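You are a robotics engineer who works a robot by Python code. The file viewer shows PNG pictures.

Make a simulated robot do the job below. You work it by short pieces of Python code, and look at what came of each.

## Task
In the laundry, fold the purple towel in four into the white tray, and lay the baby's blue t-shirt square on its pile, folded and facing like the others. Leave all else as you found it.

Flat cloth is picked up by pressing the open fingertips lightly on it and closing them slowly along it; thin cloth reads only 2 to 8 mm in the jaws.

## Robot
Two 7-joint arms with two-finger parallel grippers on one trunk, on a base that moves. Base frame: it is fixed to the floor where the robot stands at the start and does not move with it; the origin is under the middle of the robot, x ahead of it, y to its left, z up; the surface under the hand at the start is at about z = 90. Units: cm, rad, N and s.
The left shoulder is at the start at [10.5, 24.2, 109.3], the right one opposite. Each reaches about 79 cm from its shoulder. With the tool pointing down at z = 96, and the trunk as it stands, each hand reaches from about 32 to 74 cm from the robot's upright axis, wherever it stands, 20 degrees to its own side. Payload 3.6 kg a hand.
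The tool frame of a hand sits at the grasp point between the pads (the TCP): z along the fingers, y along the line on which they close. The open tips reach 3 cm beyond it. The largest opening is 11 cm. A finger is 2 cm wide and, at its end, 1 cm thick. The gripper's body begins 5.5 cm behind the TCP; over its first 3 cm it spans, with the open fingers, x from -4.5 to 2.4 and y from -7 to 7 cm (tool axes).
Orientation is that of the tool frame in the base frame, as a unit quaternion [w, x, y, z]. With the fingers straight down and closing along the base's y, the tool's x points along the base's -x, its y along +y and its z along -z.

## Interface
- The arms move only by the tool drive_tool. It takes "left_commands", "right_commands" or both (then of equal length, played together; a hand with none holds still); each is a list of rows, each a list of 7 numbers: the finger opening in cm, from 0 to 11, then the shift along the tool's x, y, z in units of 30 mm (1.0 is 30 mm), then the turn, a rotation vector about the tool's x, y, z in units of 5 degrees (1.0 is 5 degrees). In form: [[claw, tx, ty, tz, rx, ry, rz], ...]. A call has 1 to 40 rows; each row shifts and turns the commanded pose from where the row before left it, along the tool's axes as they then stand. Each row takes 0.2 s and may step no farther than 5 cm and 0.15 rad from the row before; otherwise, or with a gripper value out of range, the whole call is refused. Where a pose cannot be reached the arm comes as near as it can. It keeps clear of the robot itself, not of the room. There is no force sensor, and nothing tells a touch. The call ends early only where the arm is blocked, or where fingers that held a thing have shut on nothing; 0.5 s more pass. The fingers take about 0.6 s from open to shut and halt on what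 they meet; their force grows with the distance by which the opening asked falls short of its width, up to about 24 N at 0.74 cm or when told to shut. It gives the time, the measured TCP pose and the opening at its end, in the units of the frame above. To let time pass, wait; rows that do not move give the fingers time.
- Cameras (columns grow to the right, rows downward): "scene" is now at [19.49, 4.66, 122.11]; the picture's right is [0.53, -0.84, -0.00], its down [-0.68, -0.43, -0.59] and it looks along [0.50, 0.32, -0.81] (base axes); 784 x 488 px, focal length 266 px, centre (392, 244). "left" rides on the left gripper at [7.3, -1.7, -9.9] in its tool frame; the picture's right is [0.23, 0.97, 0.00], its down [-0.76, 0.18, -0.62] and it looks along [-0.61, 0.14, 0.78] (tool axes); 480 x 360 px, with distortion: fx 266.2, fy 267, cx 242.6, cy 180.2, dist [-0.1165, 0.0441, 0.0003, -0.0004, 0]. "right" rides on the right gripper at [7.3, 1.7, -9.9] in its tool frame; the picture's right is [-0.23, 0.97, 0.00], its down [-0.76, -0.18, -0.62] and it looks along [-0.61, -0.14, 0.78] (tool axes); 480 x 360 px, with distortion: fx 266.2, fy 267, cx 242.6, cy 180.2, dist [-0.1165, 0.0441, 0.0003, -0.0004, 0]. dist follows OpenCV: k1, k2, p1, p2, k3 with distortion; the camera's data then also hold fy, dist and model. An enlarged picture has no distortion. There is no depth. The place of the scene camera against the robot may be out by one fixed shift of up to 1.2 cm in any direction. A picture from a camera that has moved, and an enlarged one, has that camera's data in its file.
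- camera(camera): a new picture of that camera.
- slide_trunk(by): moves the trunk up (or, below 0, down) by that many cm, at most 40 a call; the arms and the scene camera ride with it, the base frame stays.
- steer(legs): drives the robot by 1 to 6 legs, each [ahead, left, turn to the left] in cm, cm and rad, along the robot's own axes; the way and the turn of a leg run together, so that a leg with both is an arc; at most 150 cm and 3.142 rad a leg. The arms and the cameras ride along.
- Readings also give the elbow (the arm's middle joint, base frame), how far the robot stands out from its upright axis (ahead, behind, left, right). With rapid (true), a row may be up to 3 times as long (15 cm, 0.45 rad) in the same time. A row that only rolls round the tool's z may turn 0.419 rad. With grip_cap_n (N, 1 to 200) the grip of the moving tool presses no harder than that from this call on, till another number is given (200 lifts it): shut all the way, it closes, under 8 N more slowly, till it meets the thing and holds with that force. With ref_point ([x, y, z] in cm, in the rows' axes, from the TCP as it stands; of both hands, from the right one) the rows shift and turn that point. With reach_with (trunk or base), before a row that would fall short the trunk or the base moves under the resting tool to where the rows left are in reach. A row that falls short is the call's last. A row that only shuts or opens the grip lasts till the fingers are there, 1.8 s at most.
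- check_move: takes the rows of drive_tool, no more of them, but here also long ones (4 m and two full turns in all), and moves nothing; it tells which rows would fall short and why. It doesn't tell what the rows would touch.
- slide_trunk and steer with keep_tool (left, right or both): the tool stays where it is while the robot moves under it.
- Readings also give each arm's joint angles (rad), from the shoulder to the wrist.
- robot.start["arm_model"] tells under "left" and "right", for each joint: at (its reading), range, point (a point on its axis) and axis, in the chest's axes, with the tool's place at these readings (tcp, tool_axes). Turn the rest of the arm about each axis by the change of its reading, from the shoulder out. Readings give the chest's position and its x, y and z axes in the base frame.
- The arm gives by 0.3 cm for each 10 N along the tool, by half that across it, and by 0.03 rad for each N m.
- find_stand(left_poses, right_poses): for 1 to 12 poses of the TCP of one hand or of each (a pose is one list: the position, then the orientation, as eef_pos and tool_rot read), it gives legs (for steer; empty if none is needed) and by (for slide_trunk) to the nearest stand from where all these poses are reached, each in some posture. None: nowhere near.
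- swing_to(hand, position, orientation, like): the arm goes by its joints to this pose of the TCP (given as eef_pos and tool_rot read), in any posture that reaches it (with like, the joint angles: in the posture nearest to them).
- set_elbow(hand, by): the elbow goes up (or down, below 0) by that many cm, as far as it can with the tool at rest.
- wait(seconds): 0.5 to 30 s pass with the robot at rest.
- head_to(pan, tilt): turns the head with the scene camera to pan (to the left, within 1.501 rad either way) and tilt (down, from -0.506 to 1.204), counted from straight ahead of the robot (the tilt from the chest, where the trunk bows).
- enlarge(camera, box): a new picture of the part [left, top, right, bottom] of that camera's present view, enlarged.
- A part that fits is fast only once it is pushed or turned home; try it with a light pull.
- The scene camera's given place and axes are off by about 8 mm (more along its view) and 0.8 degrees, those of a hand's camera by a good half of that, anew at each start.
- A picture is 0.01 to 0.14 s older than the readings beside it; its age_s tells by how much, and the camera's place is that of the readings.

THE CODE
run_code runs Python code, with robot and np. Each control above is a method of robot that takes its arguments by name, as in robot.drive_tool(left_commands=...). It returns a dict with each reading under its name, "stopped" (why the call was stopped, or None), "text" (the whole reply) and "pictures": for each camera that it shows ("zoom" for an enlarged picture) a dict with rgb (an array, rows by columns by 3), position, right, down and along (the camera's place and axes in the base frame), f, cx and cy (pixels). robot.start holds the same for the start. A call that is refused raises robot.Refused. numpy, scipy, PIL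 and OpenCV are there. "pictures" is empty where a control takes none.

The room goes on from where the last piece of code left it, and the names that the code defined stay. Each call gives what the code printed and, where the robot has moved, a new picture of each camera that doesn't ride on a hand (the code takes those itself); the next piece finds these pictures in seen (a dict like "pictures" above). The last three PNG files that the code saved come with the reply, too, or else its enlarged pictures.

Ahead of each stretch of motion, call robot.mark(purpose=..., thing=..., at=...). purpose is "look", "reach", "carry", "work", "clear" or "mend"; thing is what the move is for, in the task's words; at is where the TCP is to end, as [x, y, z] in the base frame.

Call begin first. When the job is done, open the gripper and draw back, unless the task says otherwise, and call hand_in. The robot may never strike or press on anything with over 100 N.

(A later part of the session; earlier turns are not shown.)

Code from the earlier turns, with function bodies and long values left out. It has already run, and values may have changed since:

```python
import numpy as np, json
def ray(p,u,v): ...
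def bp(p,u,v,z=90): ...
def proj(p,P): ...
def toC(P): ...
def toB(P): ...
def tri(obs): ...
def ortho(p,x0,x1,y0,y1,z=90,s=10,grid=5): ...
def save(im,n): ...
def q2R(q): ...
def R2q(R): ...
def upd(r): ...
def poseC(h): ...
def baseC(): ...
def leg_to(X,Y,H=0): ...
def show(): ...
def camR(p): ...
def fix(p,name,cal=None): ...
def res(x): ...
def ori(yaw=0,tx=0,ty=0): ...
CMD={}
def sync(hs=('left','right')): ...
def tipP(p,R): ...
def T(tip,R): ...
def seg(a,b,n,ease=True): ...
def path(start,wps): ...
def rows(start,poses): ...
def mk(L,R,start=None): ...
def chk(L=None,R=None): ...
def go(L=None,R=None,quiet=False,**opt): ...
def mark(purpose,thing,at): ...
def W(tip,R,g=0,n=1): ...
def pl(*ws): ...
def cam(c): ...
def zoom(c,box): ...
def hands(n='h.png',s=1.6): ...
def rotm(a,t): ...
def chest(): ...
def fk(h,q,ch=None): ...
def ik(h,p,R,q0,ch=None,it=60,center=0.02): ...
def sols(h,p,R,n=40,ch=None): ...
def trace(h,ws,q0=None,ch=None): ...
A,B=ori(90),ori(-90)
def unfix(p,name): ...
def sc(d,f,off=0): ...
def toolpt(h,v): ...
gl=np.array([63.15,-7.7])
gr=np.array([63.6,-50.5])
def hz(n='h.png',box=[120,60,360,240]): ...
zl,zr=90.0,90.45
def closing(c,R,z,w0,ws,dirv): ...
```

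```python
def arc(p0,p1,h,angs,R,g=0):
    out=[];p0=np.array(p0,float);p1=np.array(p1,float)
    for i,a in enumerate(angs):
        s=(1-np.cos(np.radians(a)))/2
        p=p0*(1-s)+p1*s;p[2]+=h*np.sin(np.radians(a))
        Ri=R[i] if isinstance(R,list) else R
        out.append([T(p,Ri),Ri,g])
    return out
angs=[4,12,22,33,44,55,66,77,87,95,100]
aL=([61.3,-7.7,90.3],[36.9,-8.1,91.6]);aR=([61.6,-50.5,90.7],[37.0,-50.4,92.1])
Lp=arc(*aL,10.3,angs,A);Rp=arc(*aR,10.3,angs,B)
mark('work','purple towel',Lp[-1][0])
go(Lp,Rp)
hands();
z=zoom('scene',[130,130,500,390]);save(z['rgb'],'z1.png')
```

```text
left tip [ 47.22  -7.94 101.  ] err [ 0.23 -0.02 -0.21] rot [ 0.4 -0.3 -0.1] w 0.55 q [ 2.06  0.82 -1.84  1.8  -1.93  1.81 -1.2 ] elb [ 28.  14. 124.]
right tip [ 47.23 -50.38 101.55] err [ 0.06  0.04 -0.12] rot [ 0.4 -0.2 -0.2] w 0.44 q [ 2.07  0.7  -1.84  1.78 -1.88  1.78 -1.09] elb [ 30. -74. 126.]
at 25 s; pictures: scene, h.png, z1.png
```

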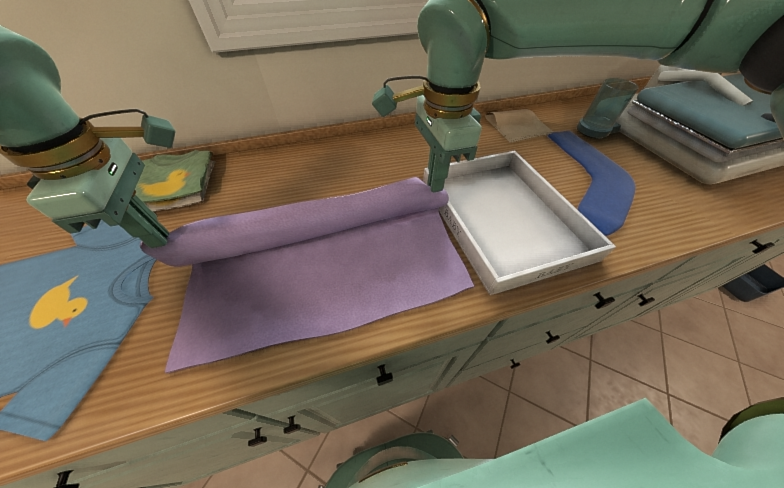

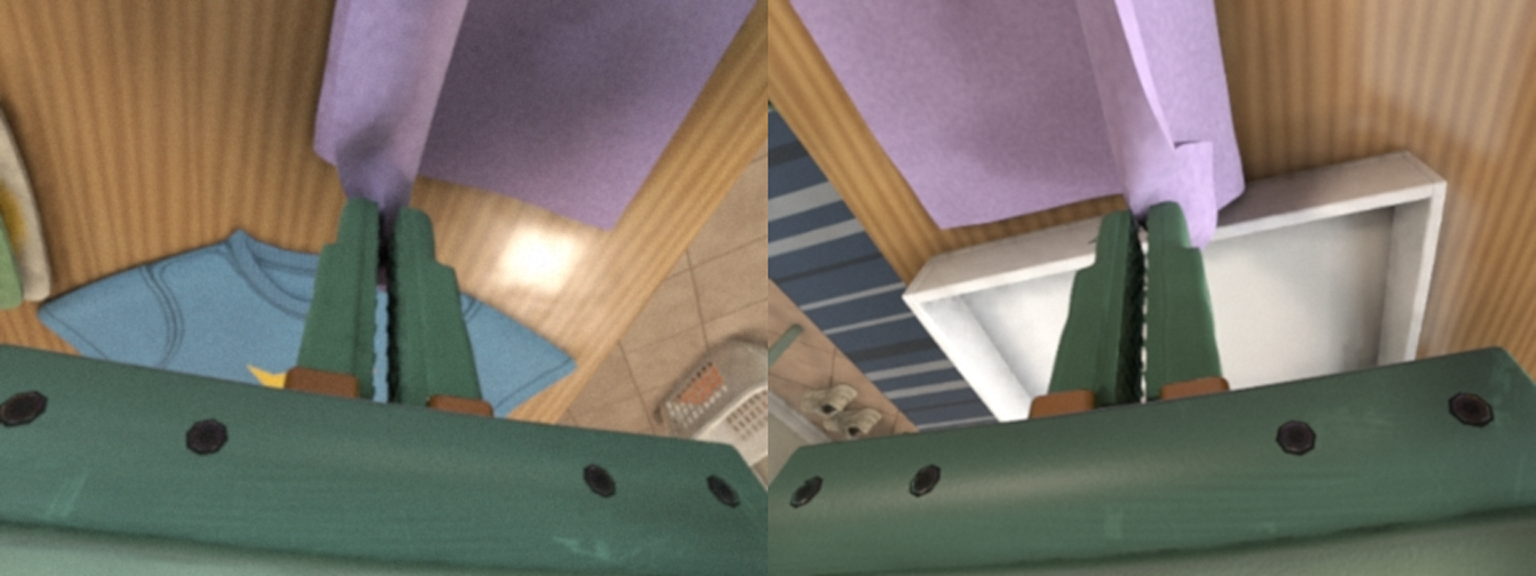

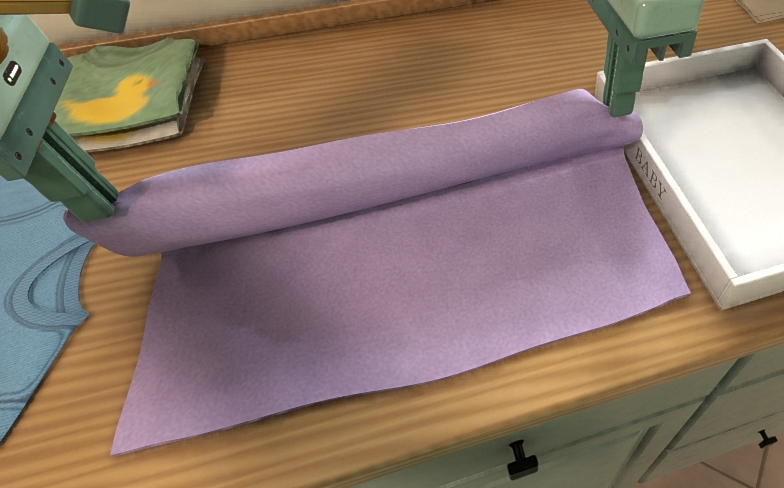

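```python
angs=[107,117,128,139,150,160,167,171]
tl=np.linspace(2,15,len(angs))
Lp=arc(*aL,10.3,angs,[ori(90,t) for t in tl]);Rp=arc(*aR,10.3,angs,[ori(-90,t) for t in tl])
c=chk(Lp,Rp)
mark('work','purple towel',Lp[-1][0])
if 'every' in c['text']: go(Lp,Rp)
hands();
z=zoom('scene',[130,160,500,400]);save(z['rgb'],'z1.png')
```

```text
every row is in reach
left tip [37.27 -8.14 92.93] err [ 0.22 -0.04 -0.27] rot [ 0.  -0.1  0.1] w 0.53 q [ 1.9   1.08 -1.91  2.44 -2.4   1.6  -0.64] elb [ 23.  19. 120.]
right tip [ 37.2  -50.45  93.56] err [ 0.04 -0.05 -0.14] rot [ 0.1 -0.   0.1] w 0.28 q [ 1.94  0.9  -1.92  2.42 -2.36  1.6  -0.48] elb [ 27. -78. 121.]
at 27 s; pictures: scene, h.png, z1.png
```

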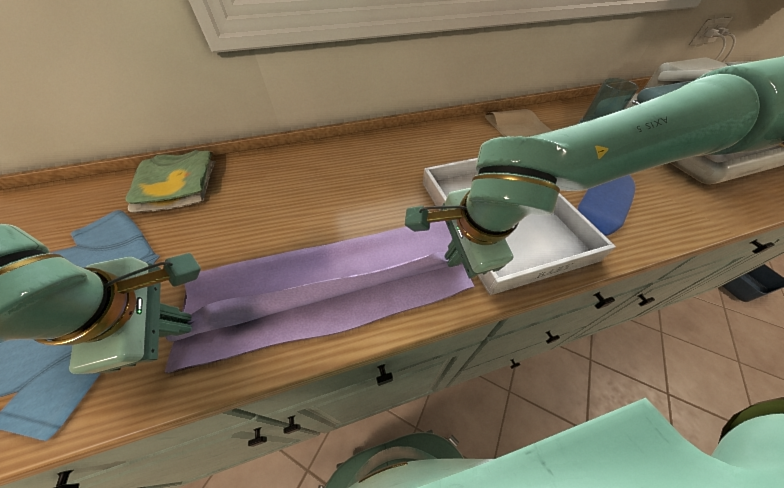

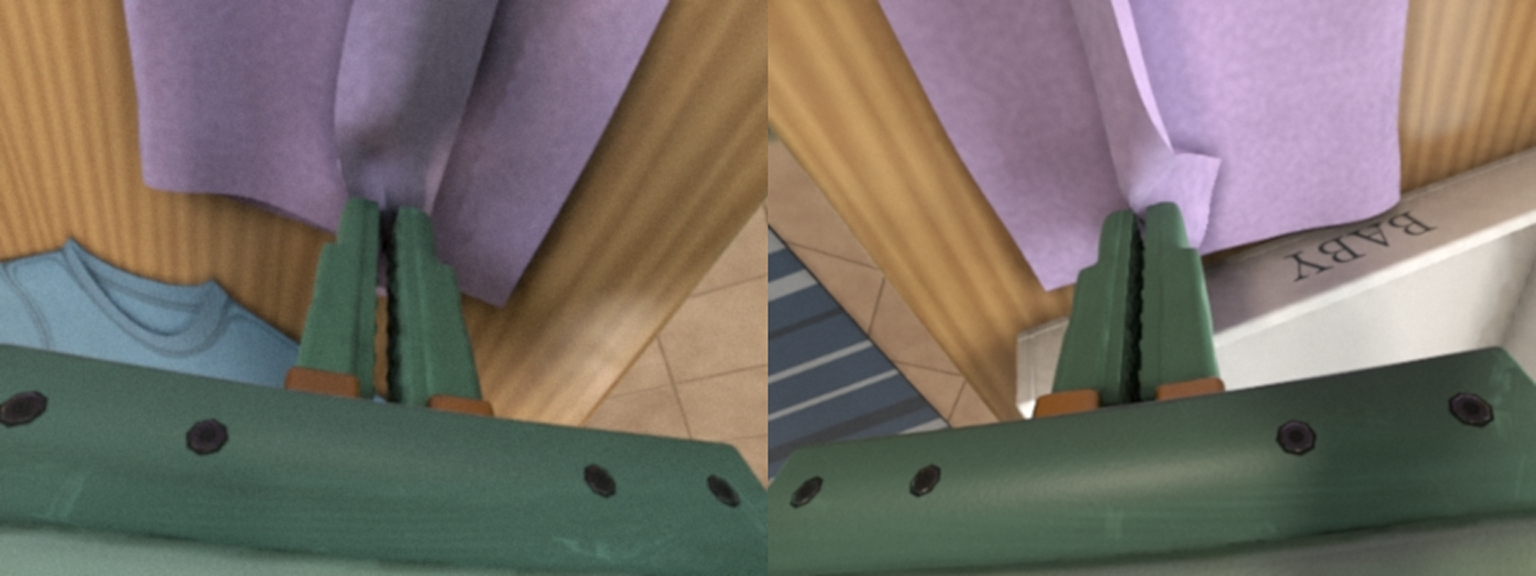

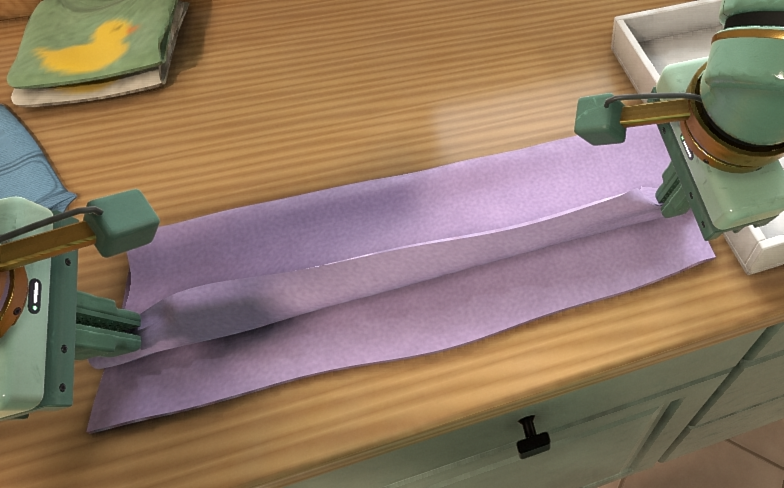

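```python
Ld,Rd=cam('left'),cam('right');S5=cam('scene')
for n,c,u,v,z in[('Lfold',Ld,143,175,91.8),('Lfold2',Ld,128,20,91.8),('LNL',Ld,503,305,91),('Rfold',Rd,1400-768,195,91.8),('Rfold2',Rd,1407-768,20,91.8),('RNR',Rd,1044-768,290,91)]:
    print(n,toC(bp(c,u/1.6,v/1.6,z)).round(1))
save(ortho(S5,25,65,-60,5,z=91.3,s=20),'o1.png')
```

```text
Lfold [48.3 -5.5 91.8]
Lfold2 [ 48.3 -11.5  91.8]
LNL [32.  -4.9 91. ]
Rfold [ 49.1 -53.9  91.8]
Rfold2 [ 48.6 -46.5  91.8]
RNR [ 32.4 -53.   91. ]
at 27 s; pictures: o1.png
```

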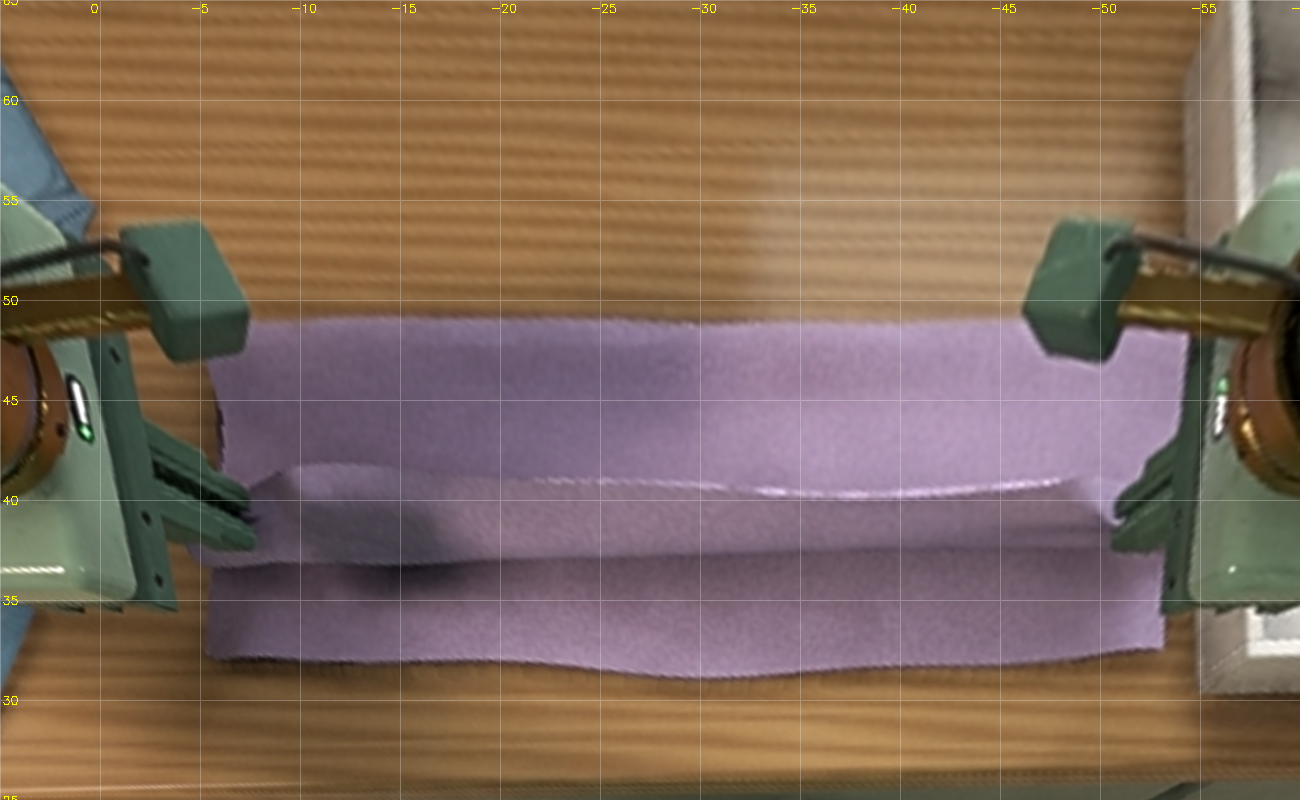

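```python
Lp=path(CMD['left'],[W([37,-8.1,92.8],ori(90,15),1.2,2),W([36.6,-8.1,93],ori(90,14),2.5,2),W([33.5,-8.1,95],ori(90,4),2.5,4),W([32,-8.1,99],ori(90,0),3,4)])
Rp=path(CMD['right'],[W([37.1,-50.4,93.3],ori(-90,15),1.2,2),W([36.7,-50.4,93.5],ori(-90,14),2.5,2),W([33.6,-50.4,95.5],ori(-90,4),2.5,4),W([32,-50.4,99.5],ori(-90,0),3,4)])
c=chk(Lp,Rp)
mark('clear','purple towel',Lp[-1][0])
if 'every' in c['text']: go(Lp,Rp)
Le,Re=hands();S6=cam('scene')
save(ortho(S6,25,65,-60,5,z=91.3,s=20),'o1.png')
```

```text
every row is in reach
left tip [32.2  -8.09 98.78] err [ 0.19 -0.   -0.22] rot [ 0.2 -0.1  0. ] w 2.83 q [ 2.04  1.09 -1.79  2.42 -2.    1.82 -0.83] elb [ 22.  19. 122.]
right tip [ 32.03 -50.36  99.39] err [ 0.03  0.04 -0.11] rot [0.1 0.1 0. ] w 3.08 q [ 2.05  0.91 -1.77  2.4  -1.94  1.76 -0.66] elb [ 26. -79. 124.]
at 30 s; pictures: scene, h.png, o1.png
```

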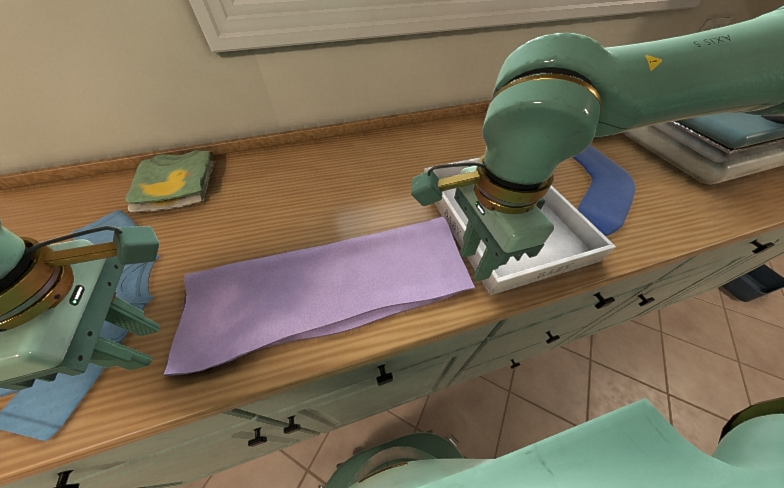

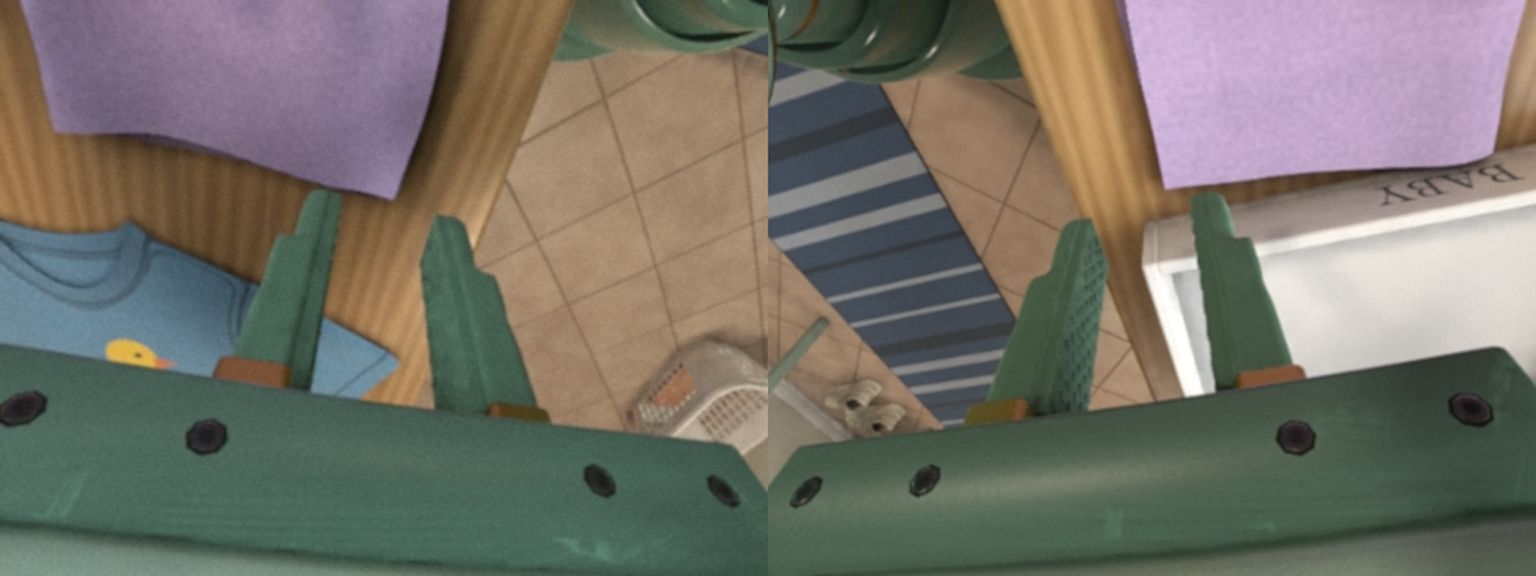

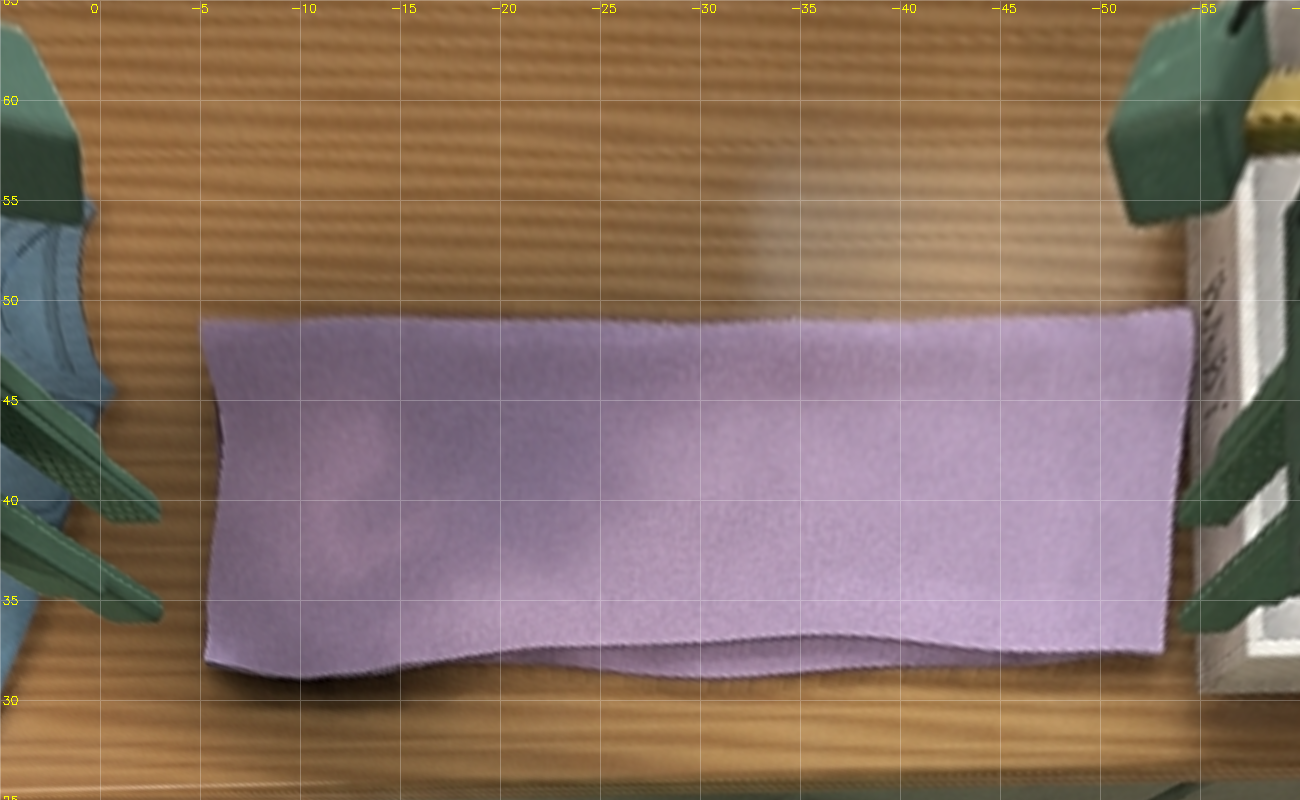

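```python
G=ori(-180);gc=np.array([40.6,-29.5])
Rp=path(CMD['right'],[W([36,-41,99],ori(-130),6,5),W([*gc,94.5],G,7.5,7),W([*gc,90.7],G,7.5,5)])
c=chk(None,Rp)
mark('reach','purple towel',Rp[-1][0])
if 'every' in c['text']: go(None,Rp)
Lf,Rf=hands();S7=cam('scene')
```

```text
every row is in reach
right tip [ 40.66 -29.47  90.82] err [0.06 0.03 0.12] rot [ 0.1 -0.  -0.2] w 7.5 q [ 1.7   0.17 -1.69  1.7  -2.15  1.74  1.  ] elb [ 37. -58. 116.]
at 34 s; pictures: scene, h.png
```

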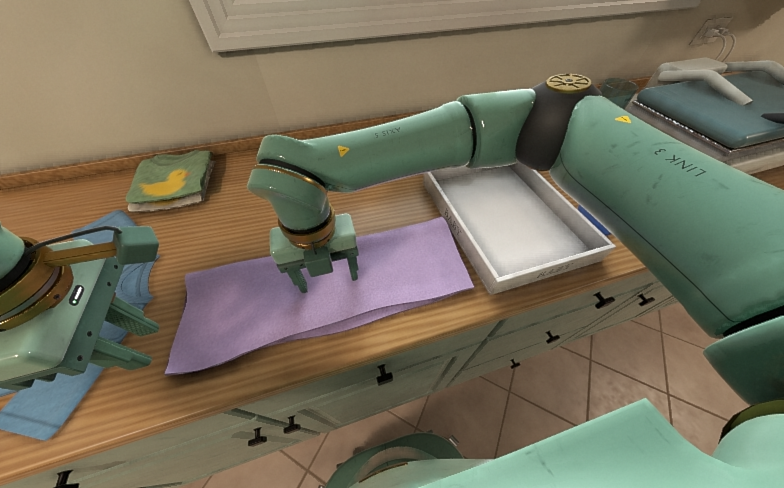

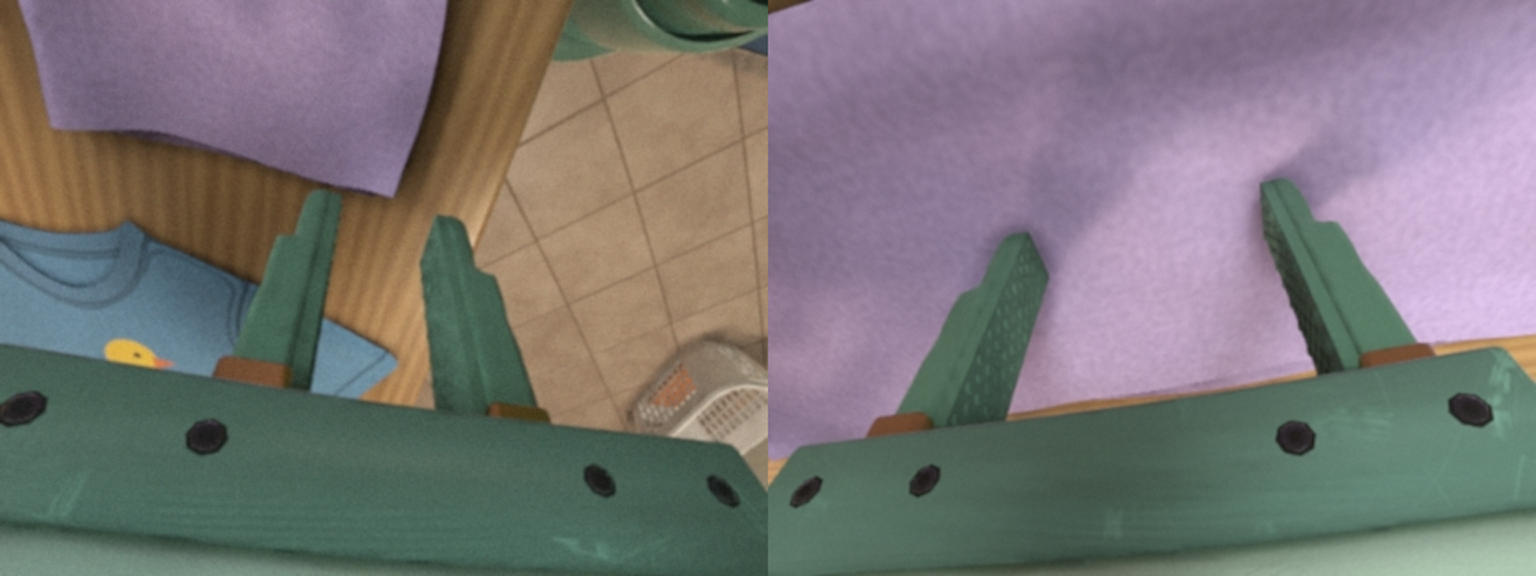

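```python
mark('work','purple towel',T([*gc,90.6],G))
go(None,closing(gc,G,90.6,7.5,[7,6.5,6,5.5,5,4.5,4],[0,0]))
Lf,Rf=hands();S8=cam('scene')
z=zoom('scene',[150,200,490,400]);save(z['rgb'],'z1.png')
save(ortho(S8,25,65,-60,5,z=91.3,s=20),'o1.png')
```

```text
right tip [ 40.69 -29.48  90.78] err [0.08 0.02 0.18] rot [ 0.  -0.3 -0. ] w 3.98 q [ 1.7   0.17 -1.69  1.7  -2.15  1.74  1.  ] elb [ 37. -58. 116.]
at 36 s; pictures: scene, h.png, z1.png, o1.png
```

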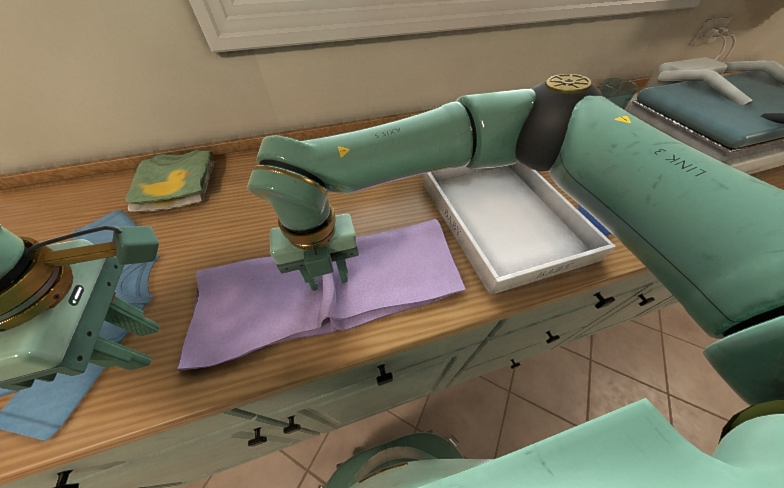

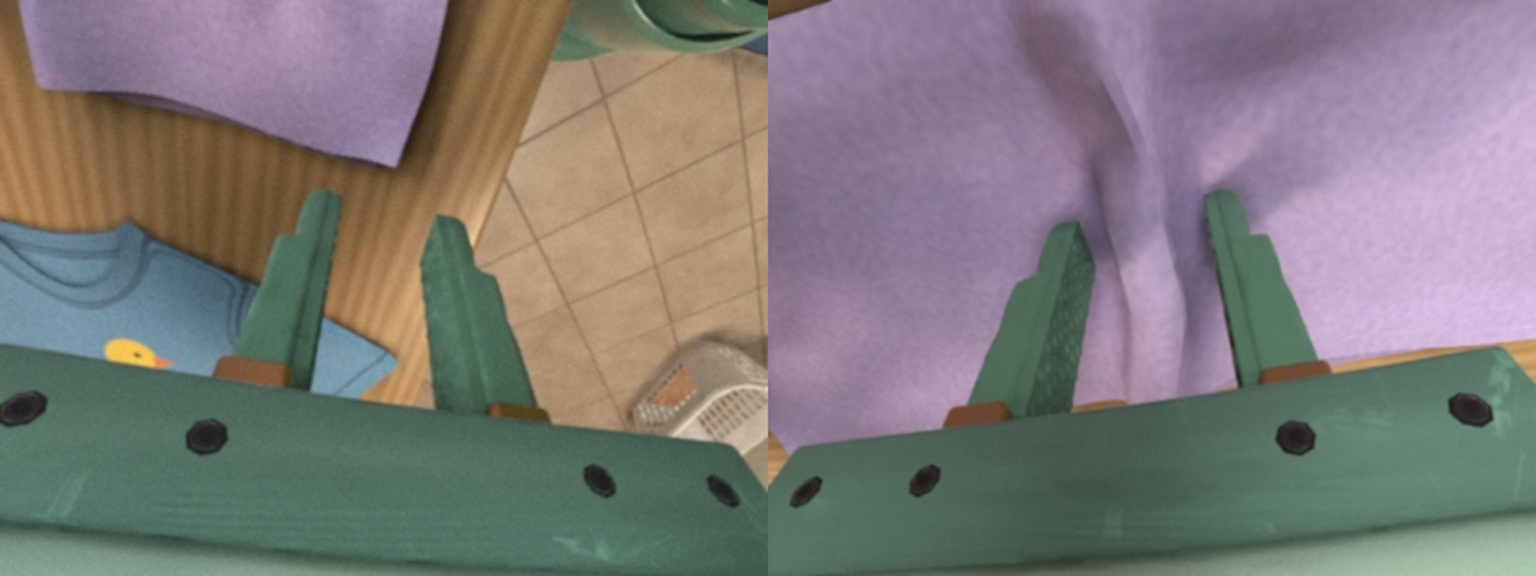

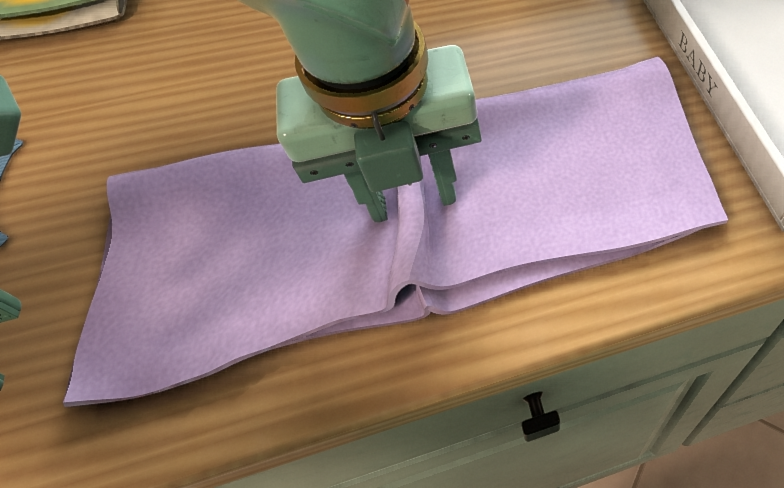

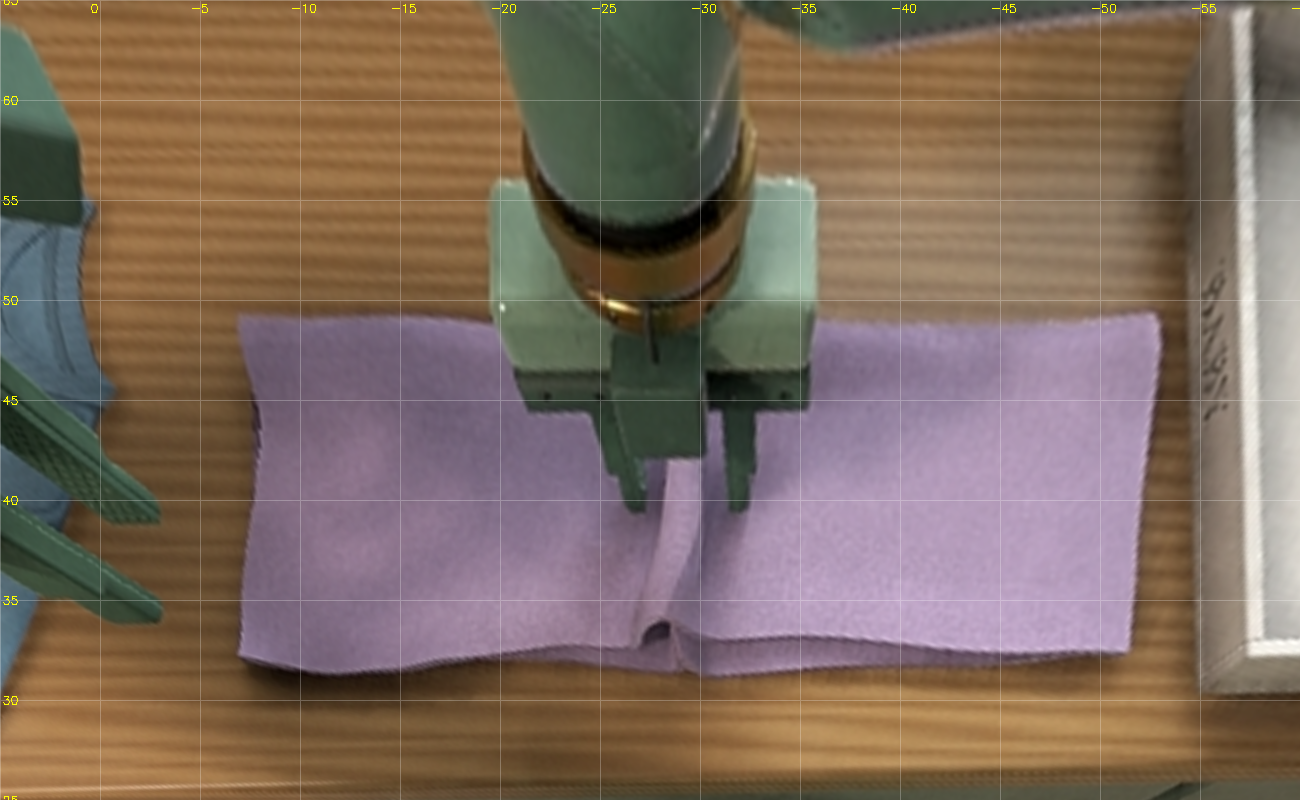

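```python
go(None,closing(gc,G,90.6,7.5,[3.5,3,2.5,2,1.5,1,0.5,0,0],[0,0]))
Lf,Rf=hands();S8=cam('scene')
z=zoom('scene',[220,220,440,360]);save(z['rgb'],'z1.png')
save(ortho(S8,25,65,-60,5,z=91.3,s=20),'o1.png')
```

```text
right tip [ 40.66 -29.48  90.78] err [0.05 0.01 0.18] rot [ 0.2 -0.2 -0.3] w 1.24 q [ 1.7   0.17 -1.69  1.7  -2.15  1.74  1.01] elb [ 37. -58. 116.]
at 39 s; pictures: scene, h.png, z1.png, o1.png
```

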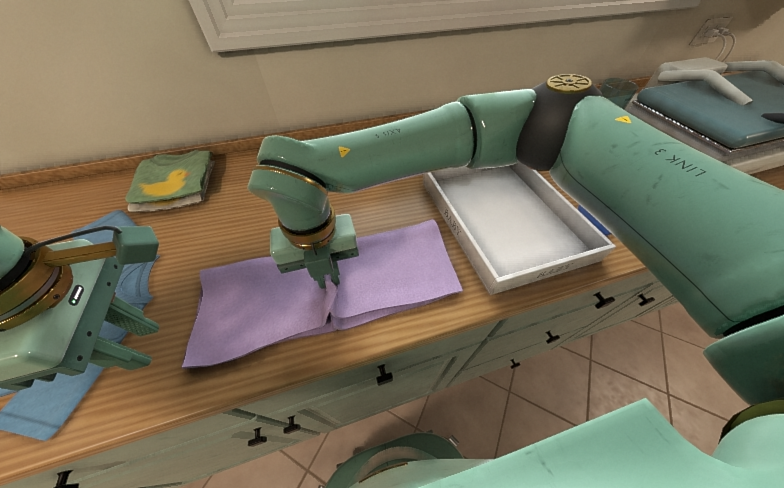

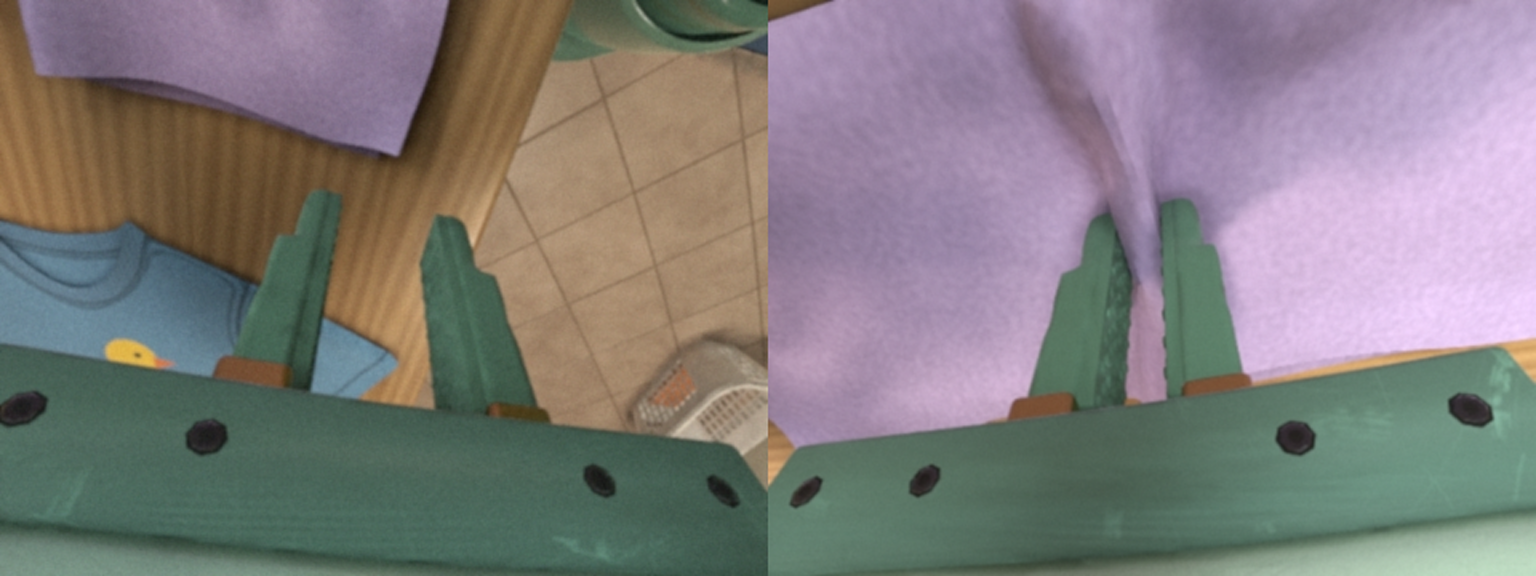

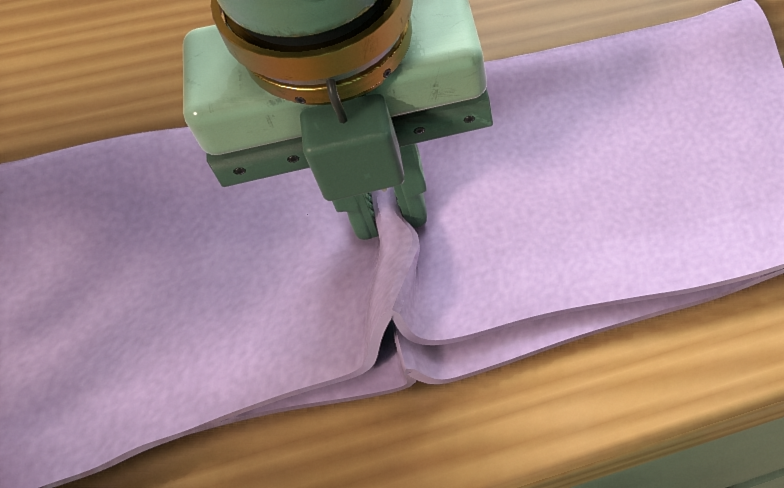

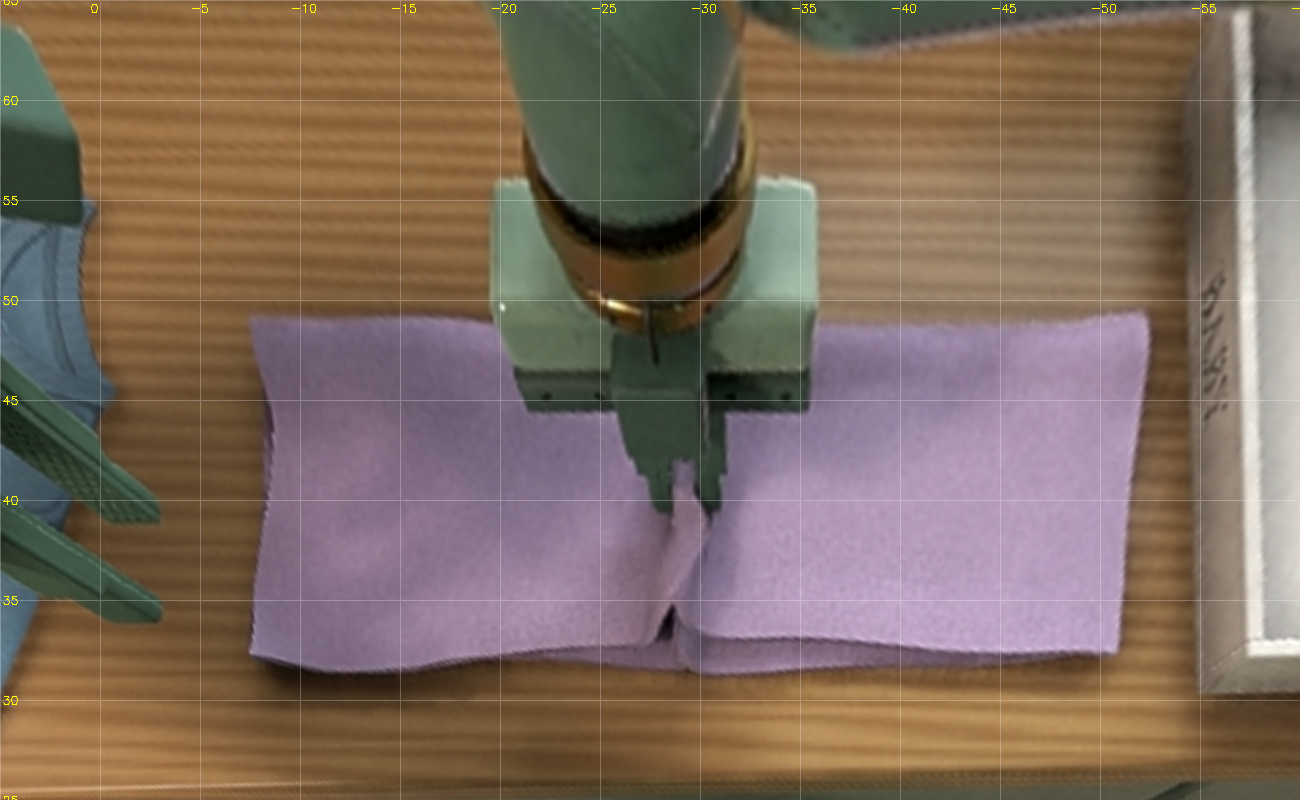

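```python
Rp=path(CMD['right'],[W([*gc,92],G,0,2),W([*gc,103],G,0,8)])
mark('work','purple towel',Rp[-1][0])
go(None,Rp)
Lf,Rf=hands();
z=zoom('scene',[170,180,470,380]);save(z['rgb'],'z1.png')
```

```text
right tip [ 40.64 -29.56 102.92] err [ 0.04 -0.05 -0.08] rot [-0.1  0.   0.2] w 1.2 q [ 1.94  0.17 -1.57  1.68 -1.98  1.92  0.88] elb [ 36. -58. 124.]
at 41 s; pictures: scene, h.png, z1.png
```

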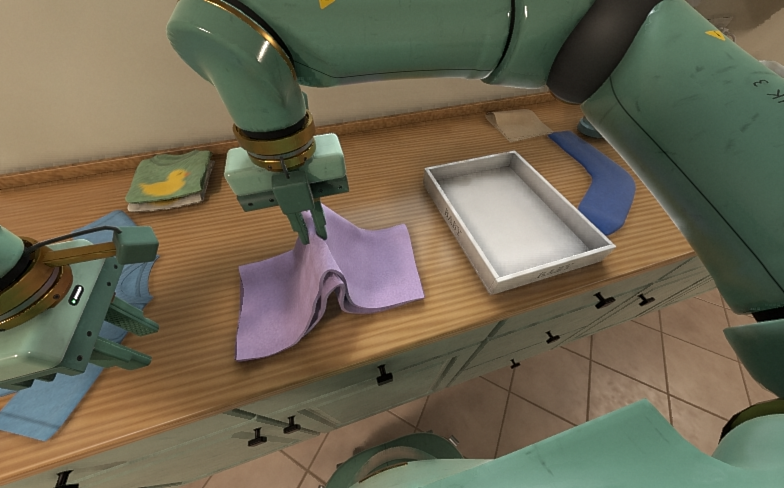

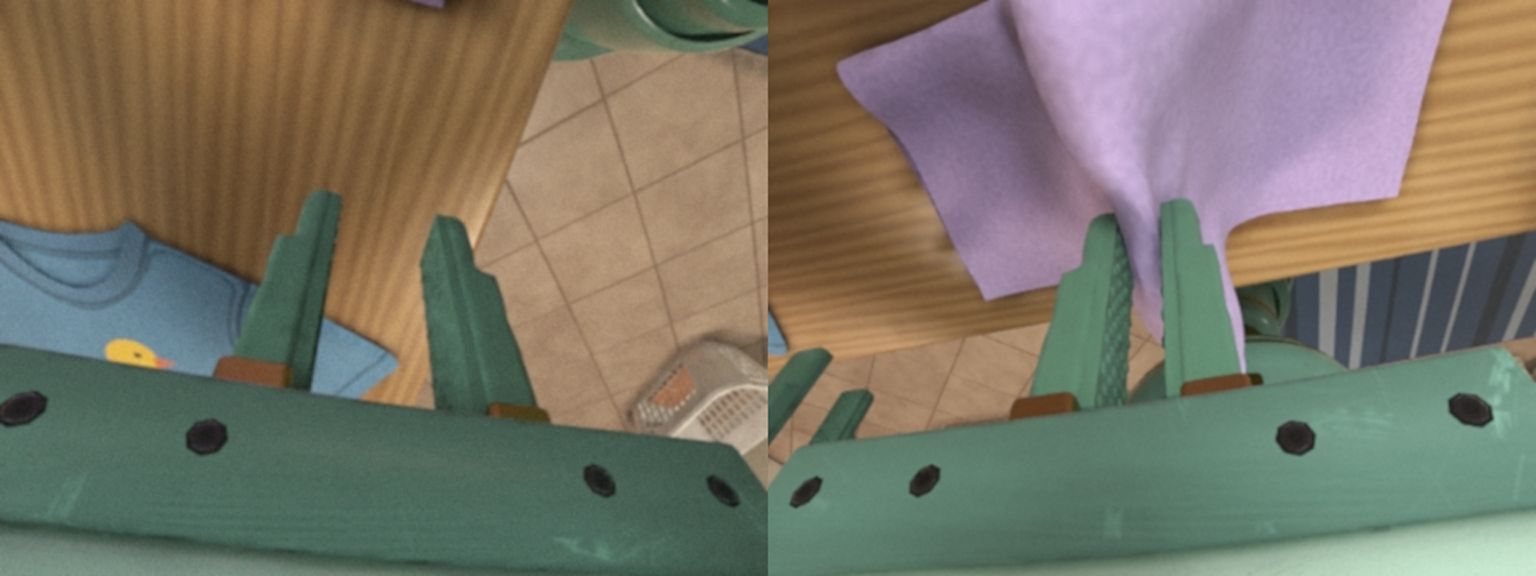

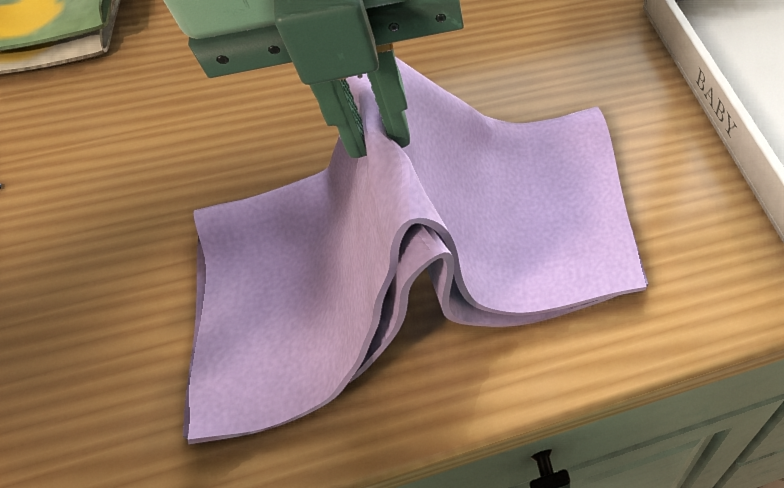

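```python
G2=ori(-90,15)
Rp=path(CMD['right'],[W([41.5,-30,115],G,0,8),W([47,-40,120],ori(-155,4),0,7),W([57,-58,120.5],ori(-108,12),0,10),W([60,-66.6,120],G2,0,8)])
c=chk(None,Rp)
mark('carry','purple towel',Rp[-1][0])
if 'every' in c['text']: go(None,Rp)
Lf,Rf=hands();
z=zoom('scene',[380,30,680,310]);save(z['rgb'],'z1.png')
```

```text
every row is in reach
right tip [ 59.98 -66.72 119.86] err [-0.02 -0.11 -0.14] rot [-0.   0.1 -0.4] w 1.2 q [ 2.37  0.66 -1.97  1.01 -1.87  1.94 -1.9 ] elb [ 27. -73. 132.]
at 50 s; pictures: scene, h.png, z1.png
```

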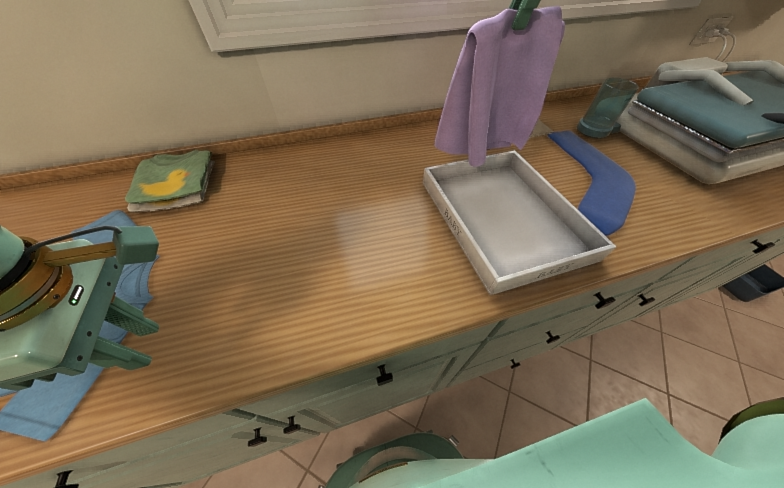

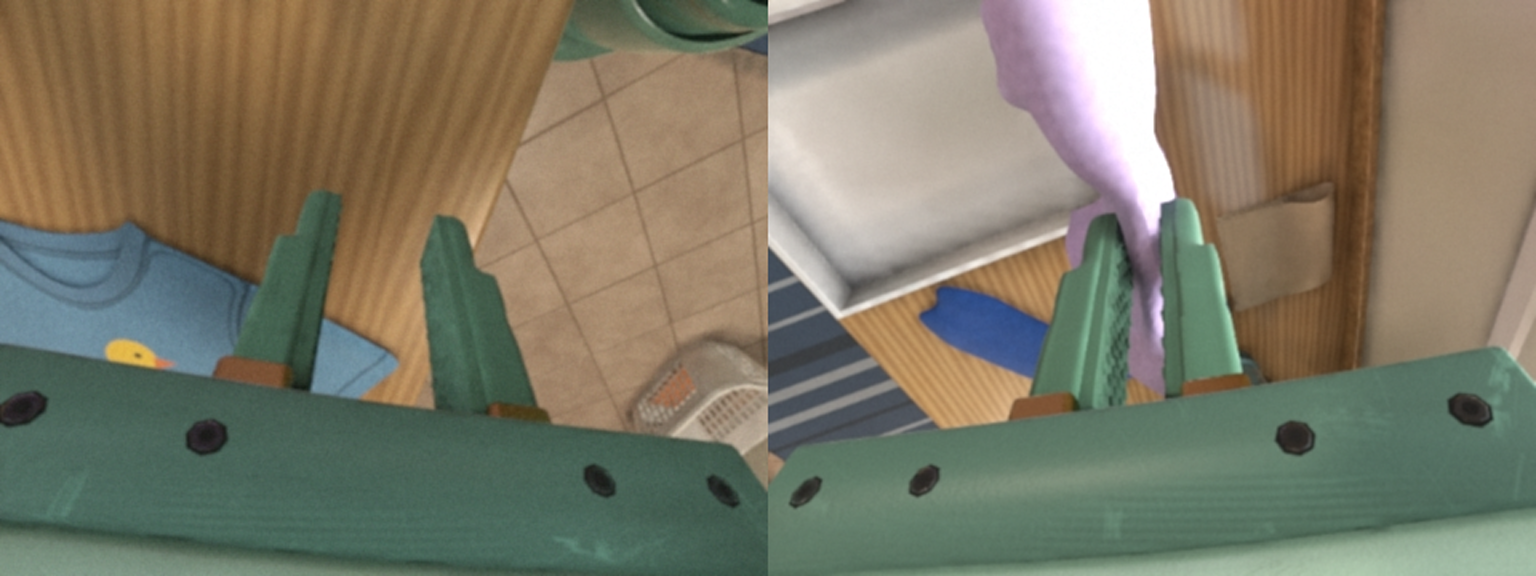

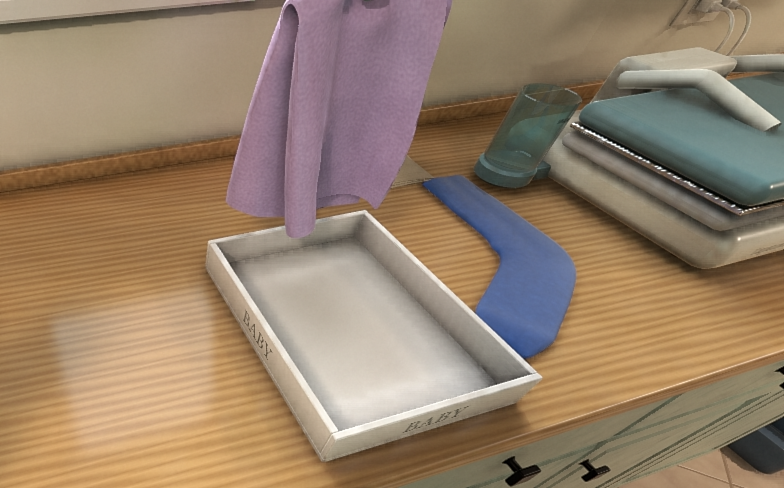

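```python
S9=cam('scene')
for n,(u,v) in dict(NL=(497,278),NR=(613,246),FR=(516,151),FL=(424,168)).items(): print(n,toC(bp(S9,u,v,95.2)).round(1))
Yt=-66.4
Rp=path(CMD['right'],[W([66.5,Yt,118.5],ori(-90,24),0,5),W([68,Yt,114],ori(-90,26),0,4),W([61,Yt,112],ori(-90,22),0,5),W([54,Yt,110],ori(-90,20),0,5),W([49,Yt,106.5],ori(-90,18),0,4)])
c=chk(None,Rp)
mark('carry','purple towel',Rp[-1][0])
if 'every' in c['text']: go(None,Rp)
Lf,Rf=hands();
z=zoom('scene',[380,60,680,310]);save(z['rgb'],'z1.png')
```

```text
NL [ 31.1 -55.3  95.2]
NR [ 31.3 -78.   95.2]
FR [ 61.6 -78.   95.2]
FL [ 61.3 -54.3  95.2]
every row is in reach
right tip [ 48.96 -66.49 106.37] err [-0.04 -0.1  -0.13] rot [ 0.1  0.  -0.1] w 1.17 q [ 2.28  1.16 -1.92  1.91 -2.04  1.7  -1.36] elb [ 19. -83. 124.]
at 57 s; pictures: scene, h.png, z1.png
```

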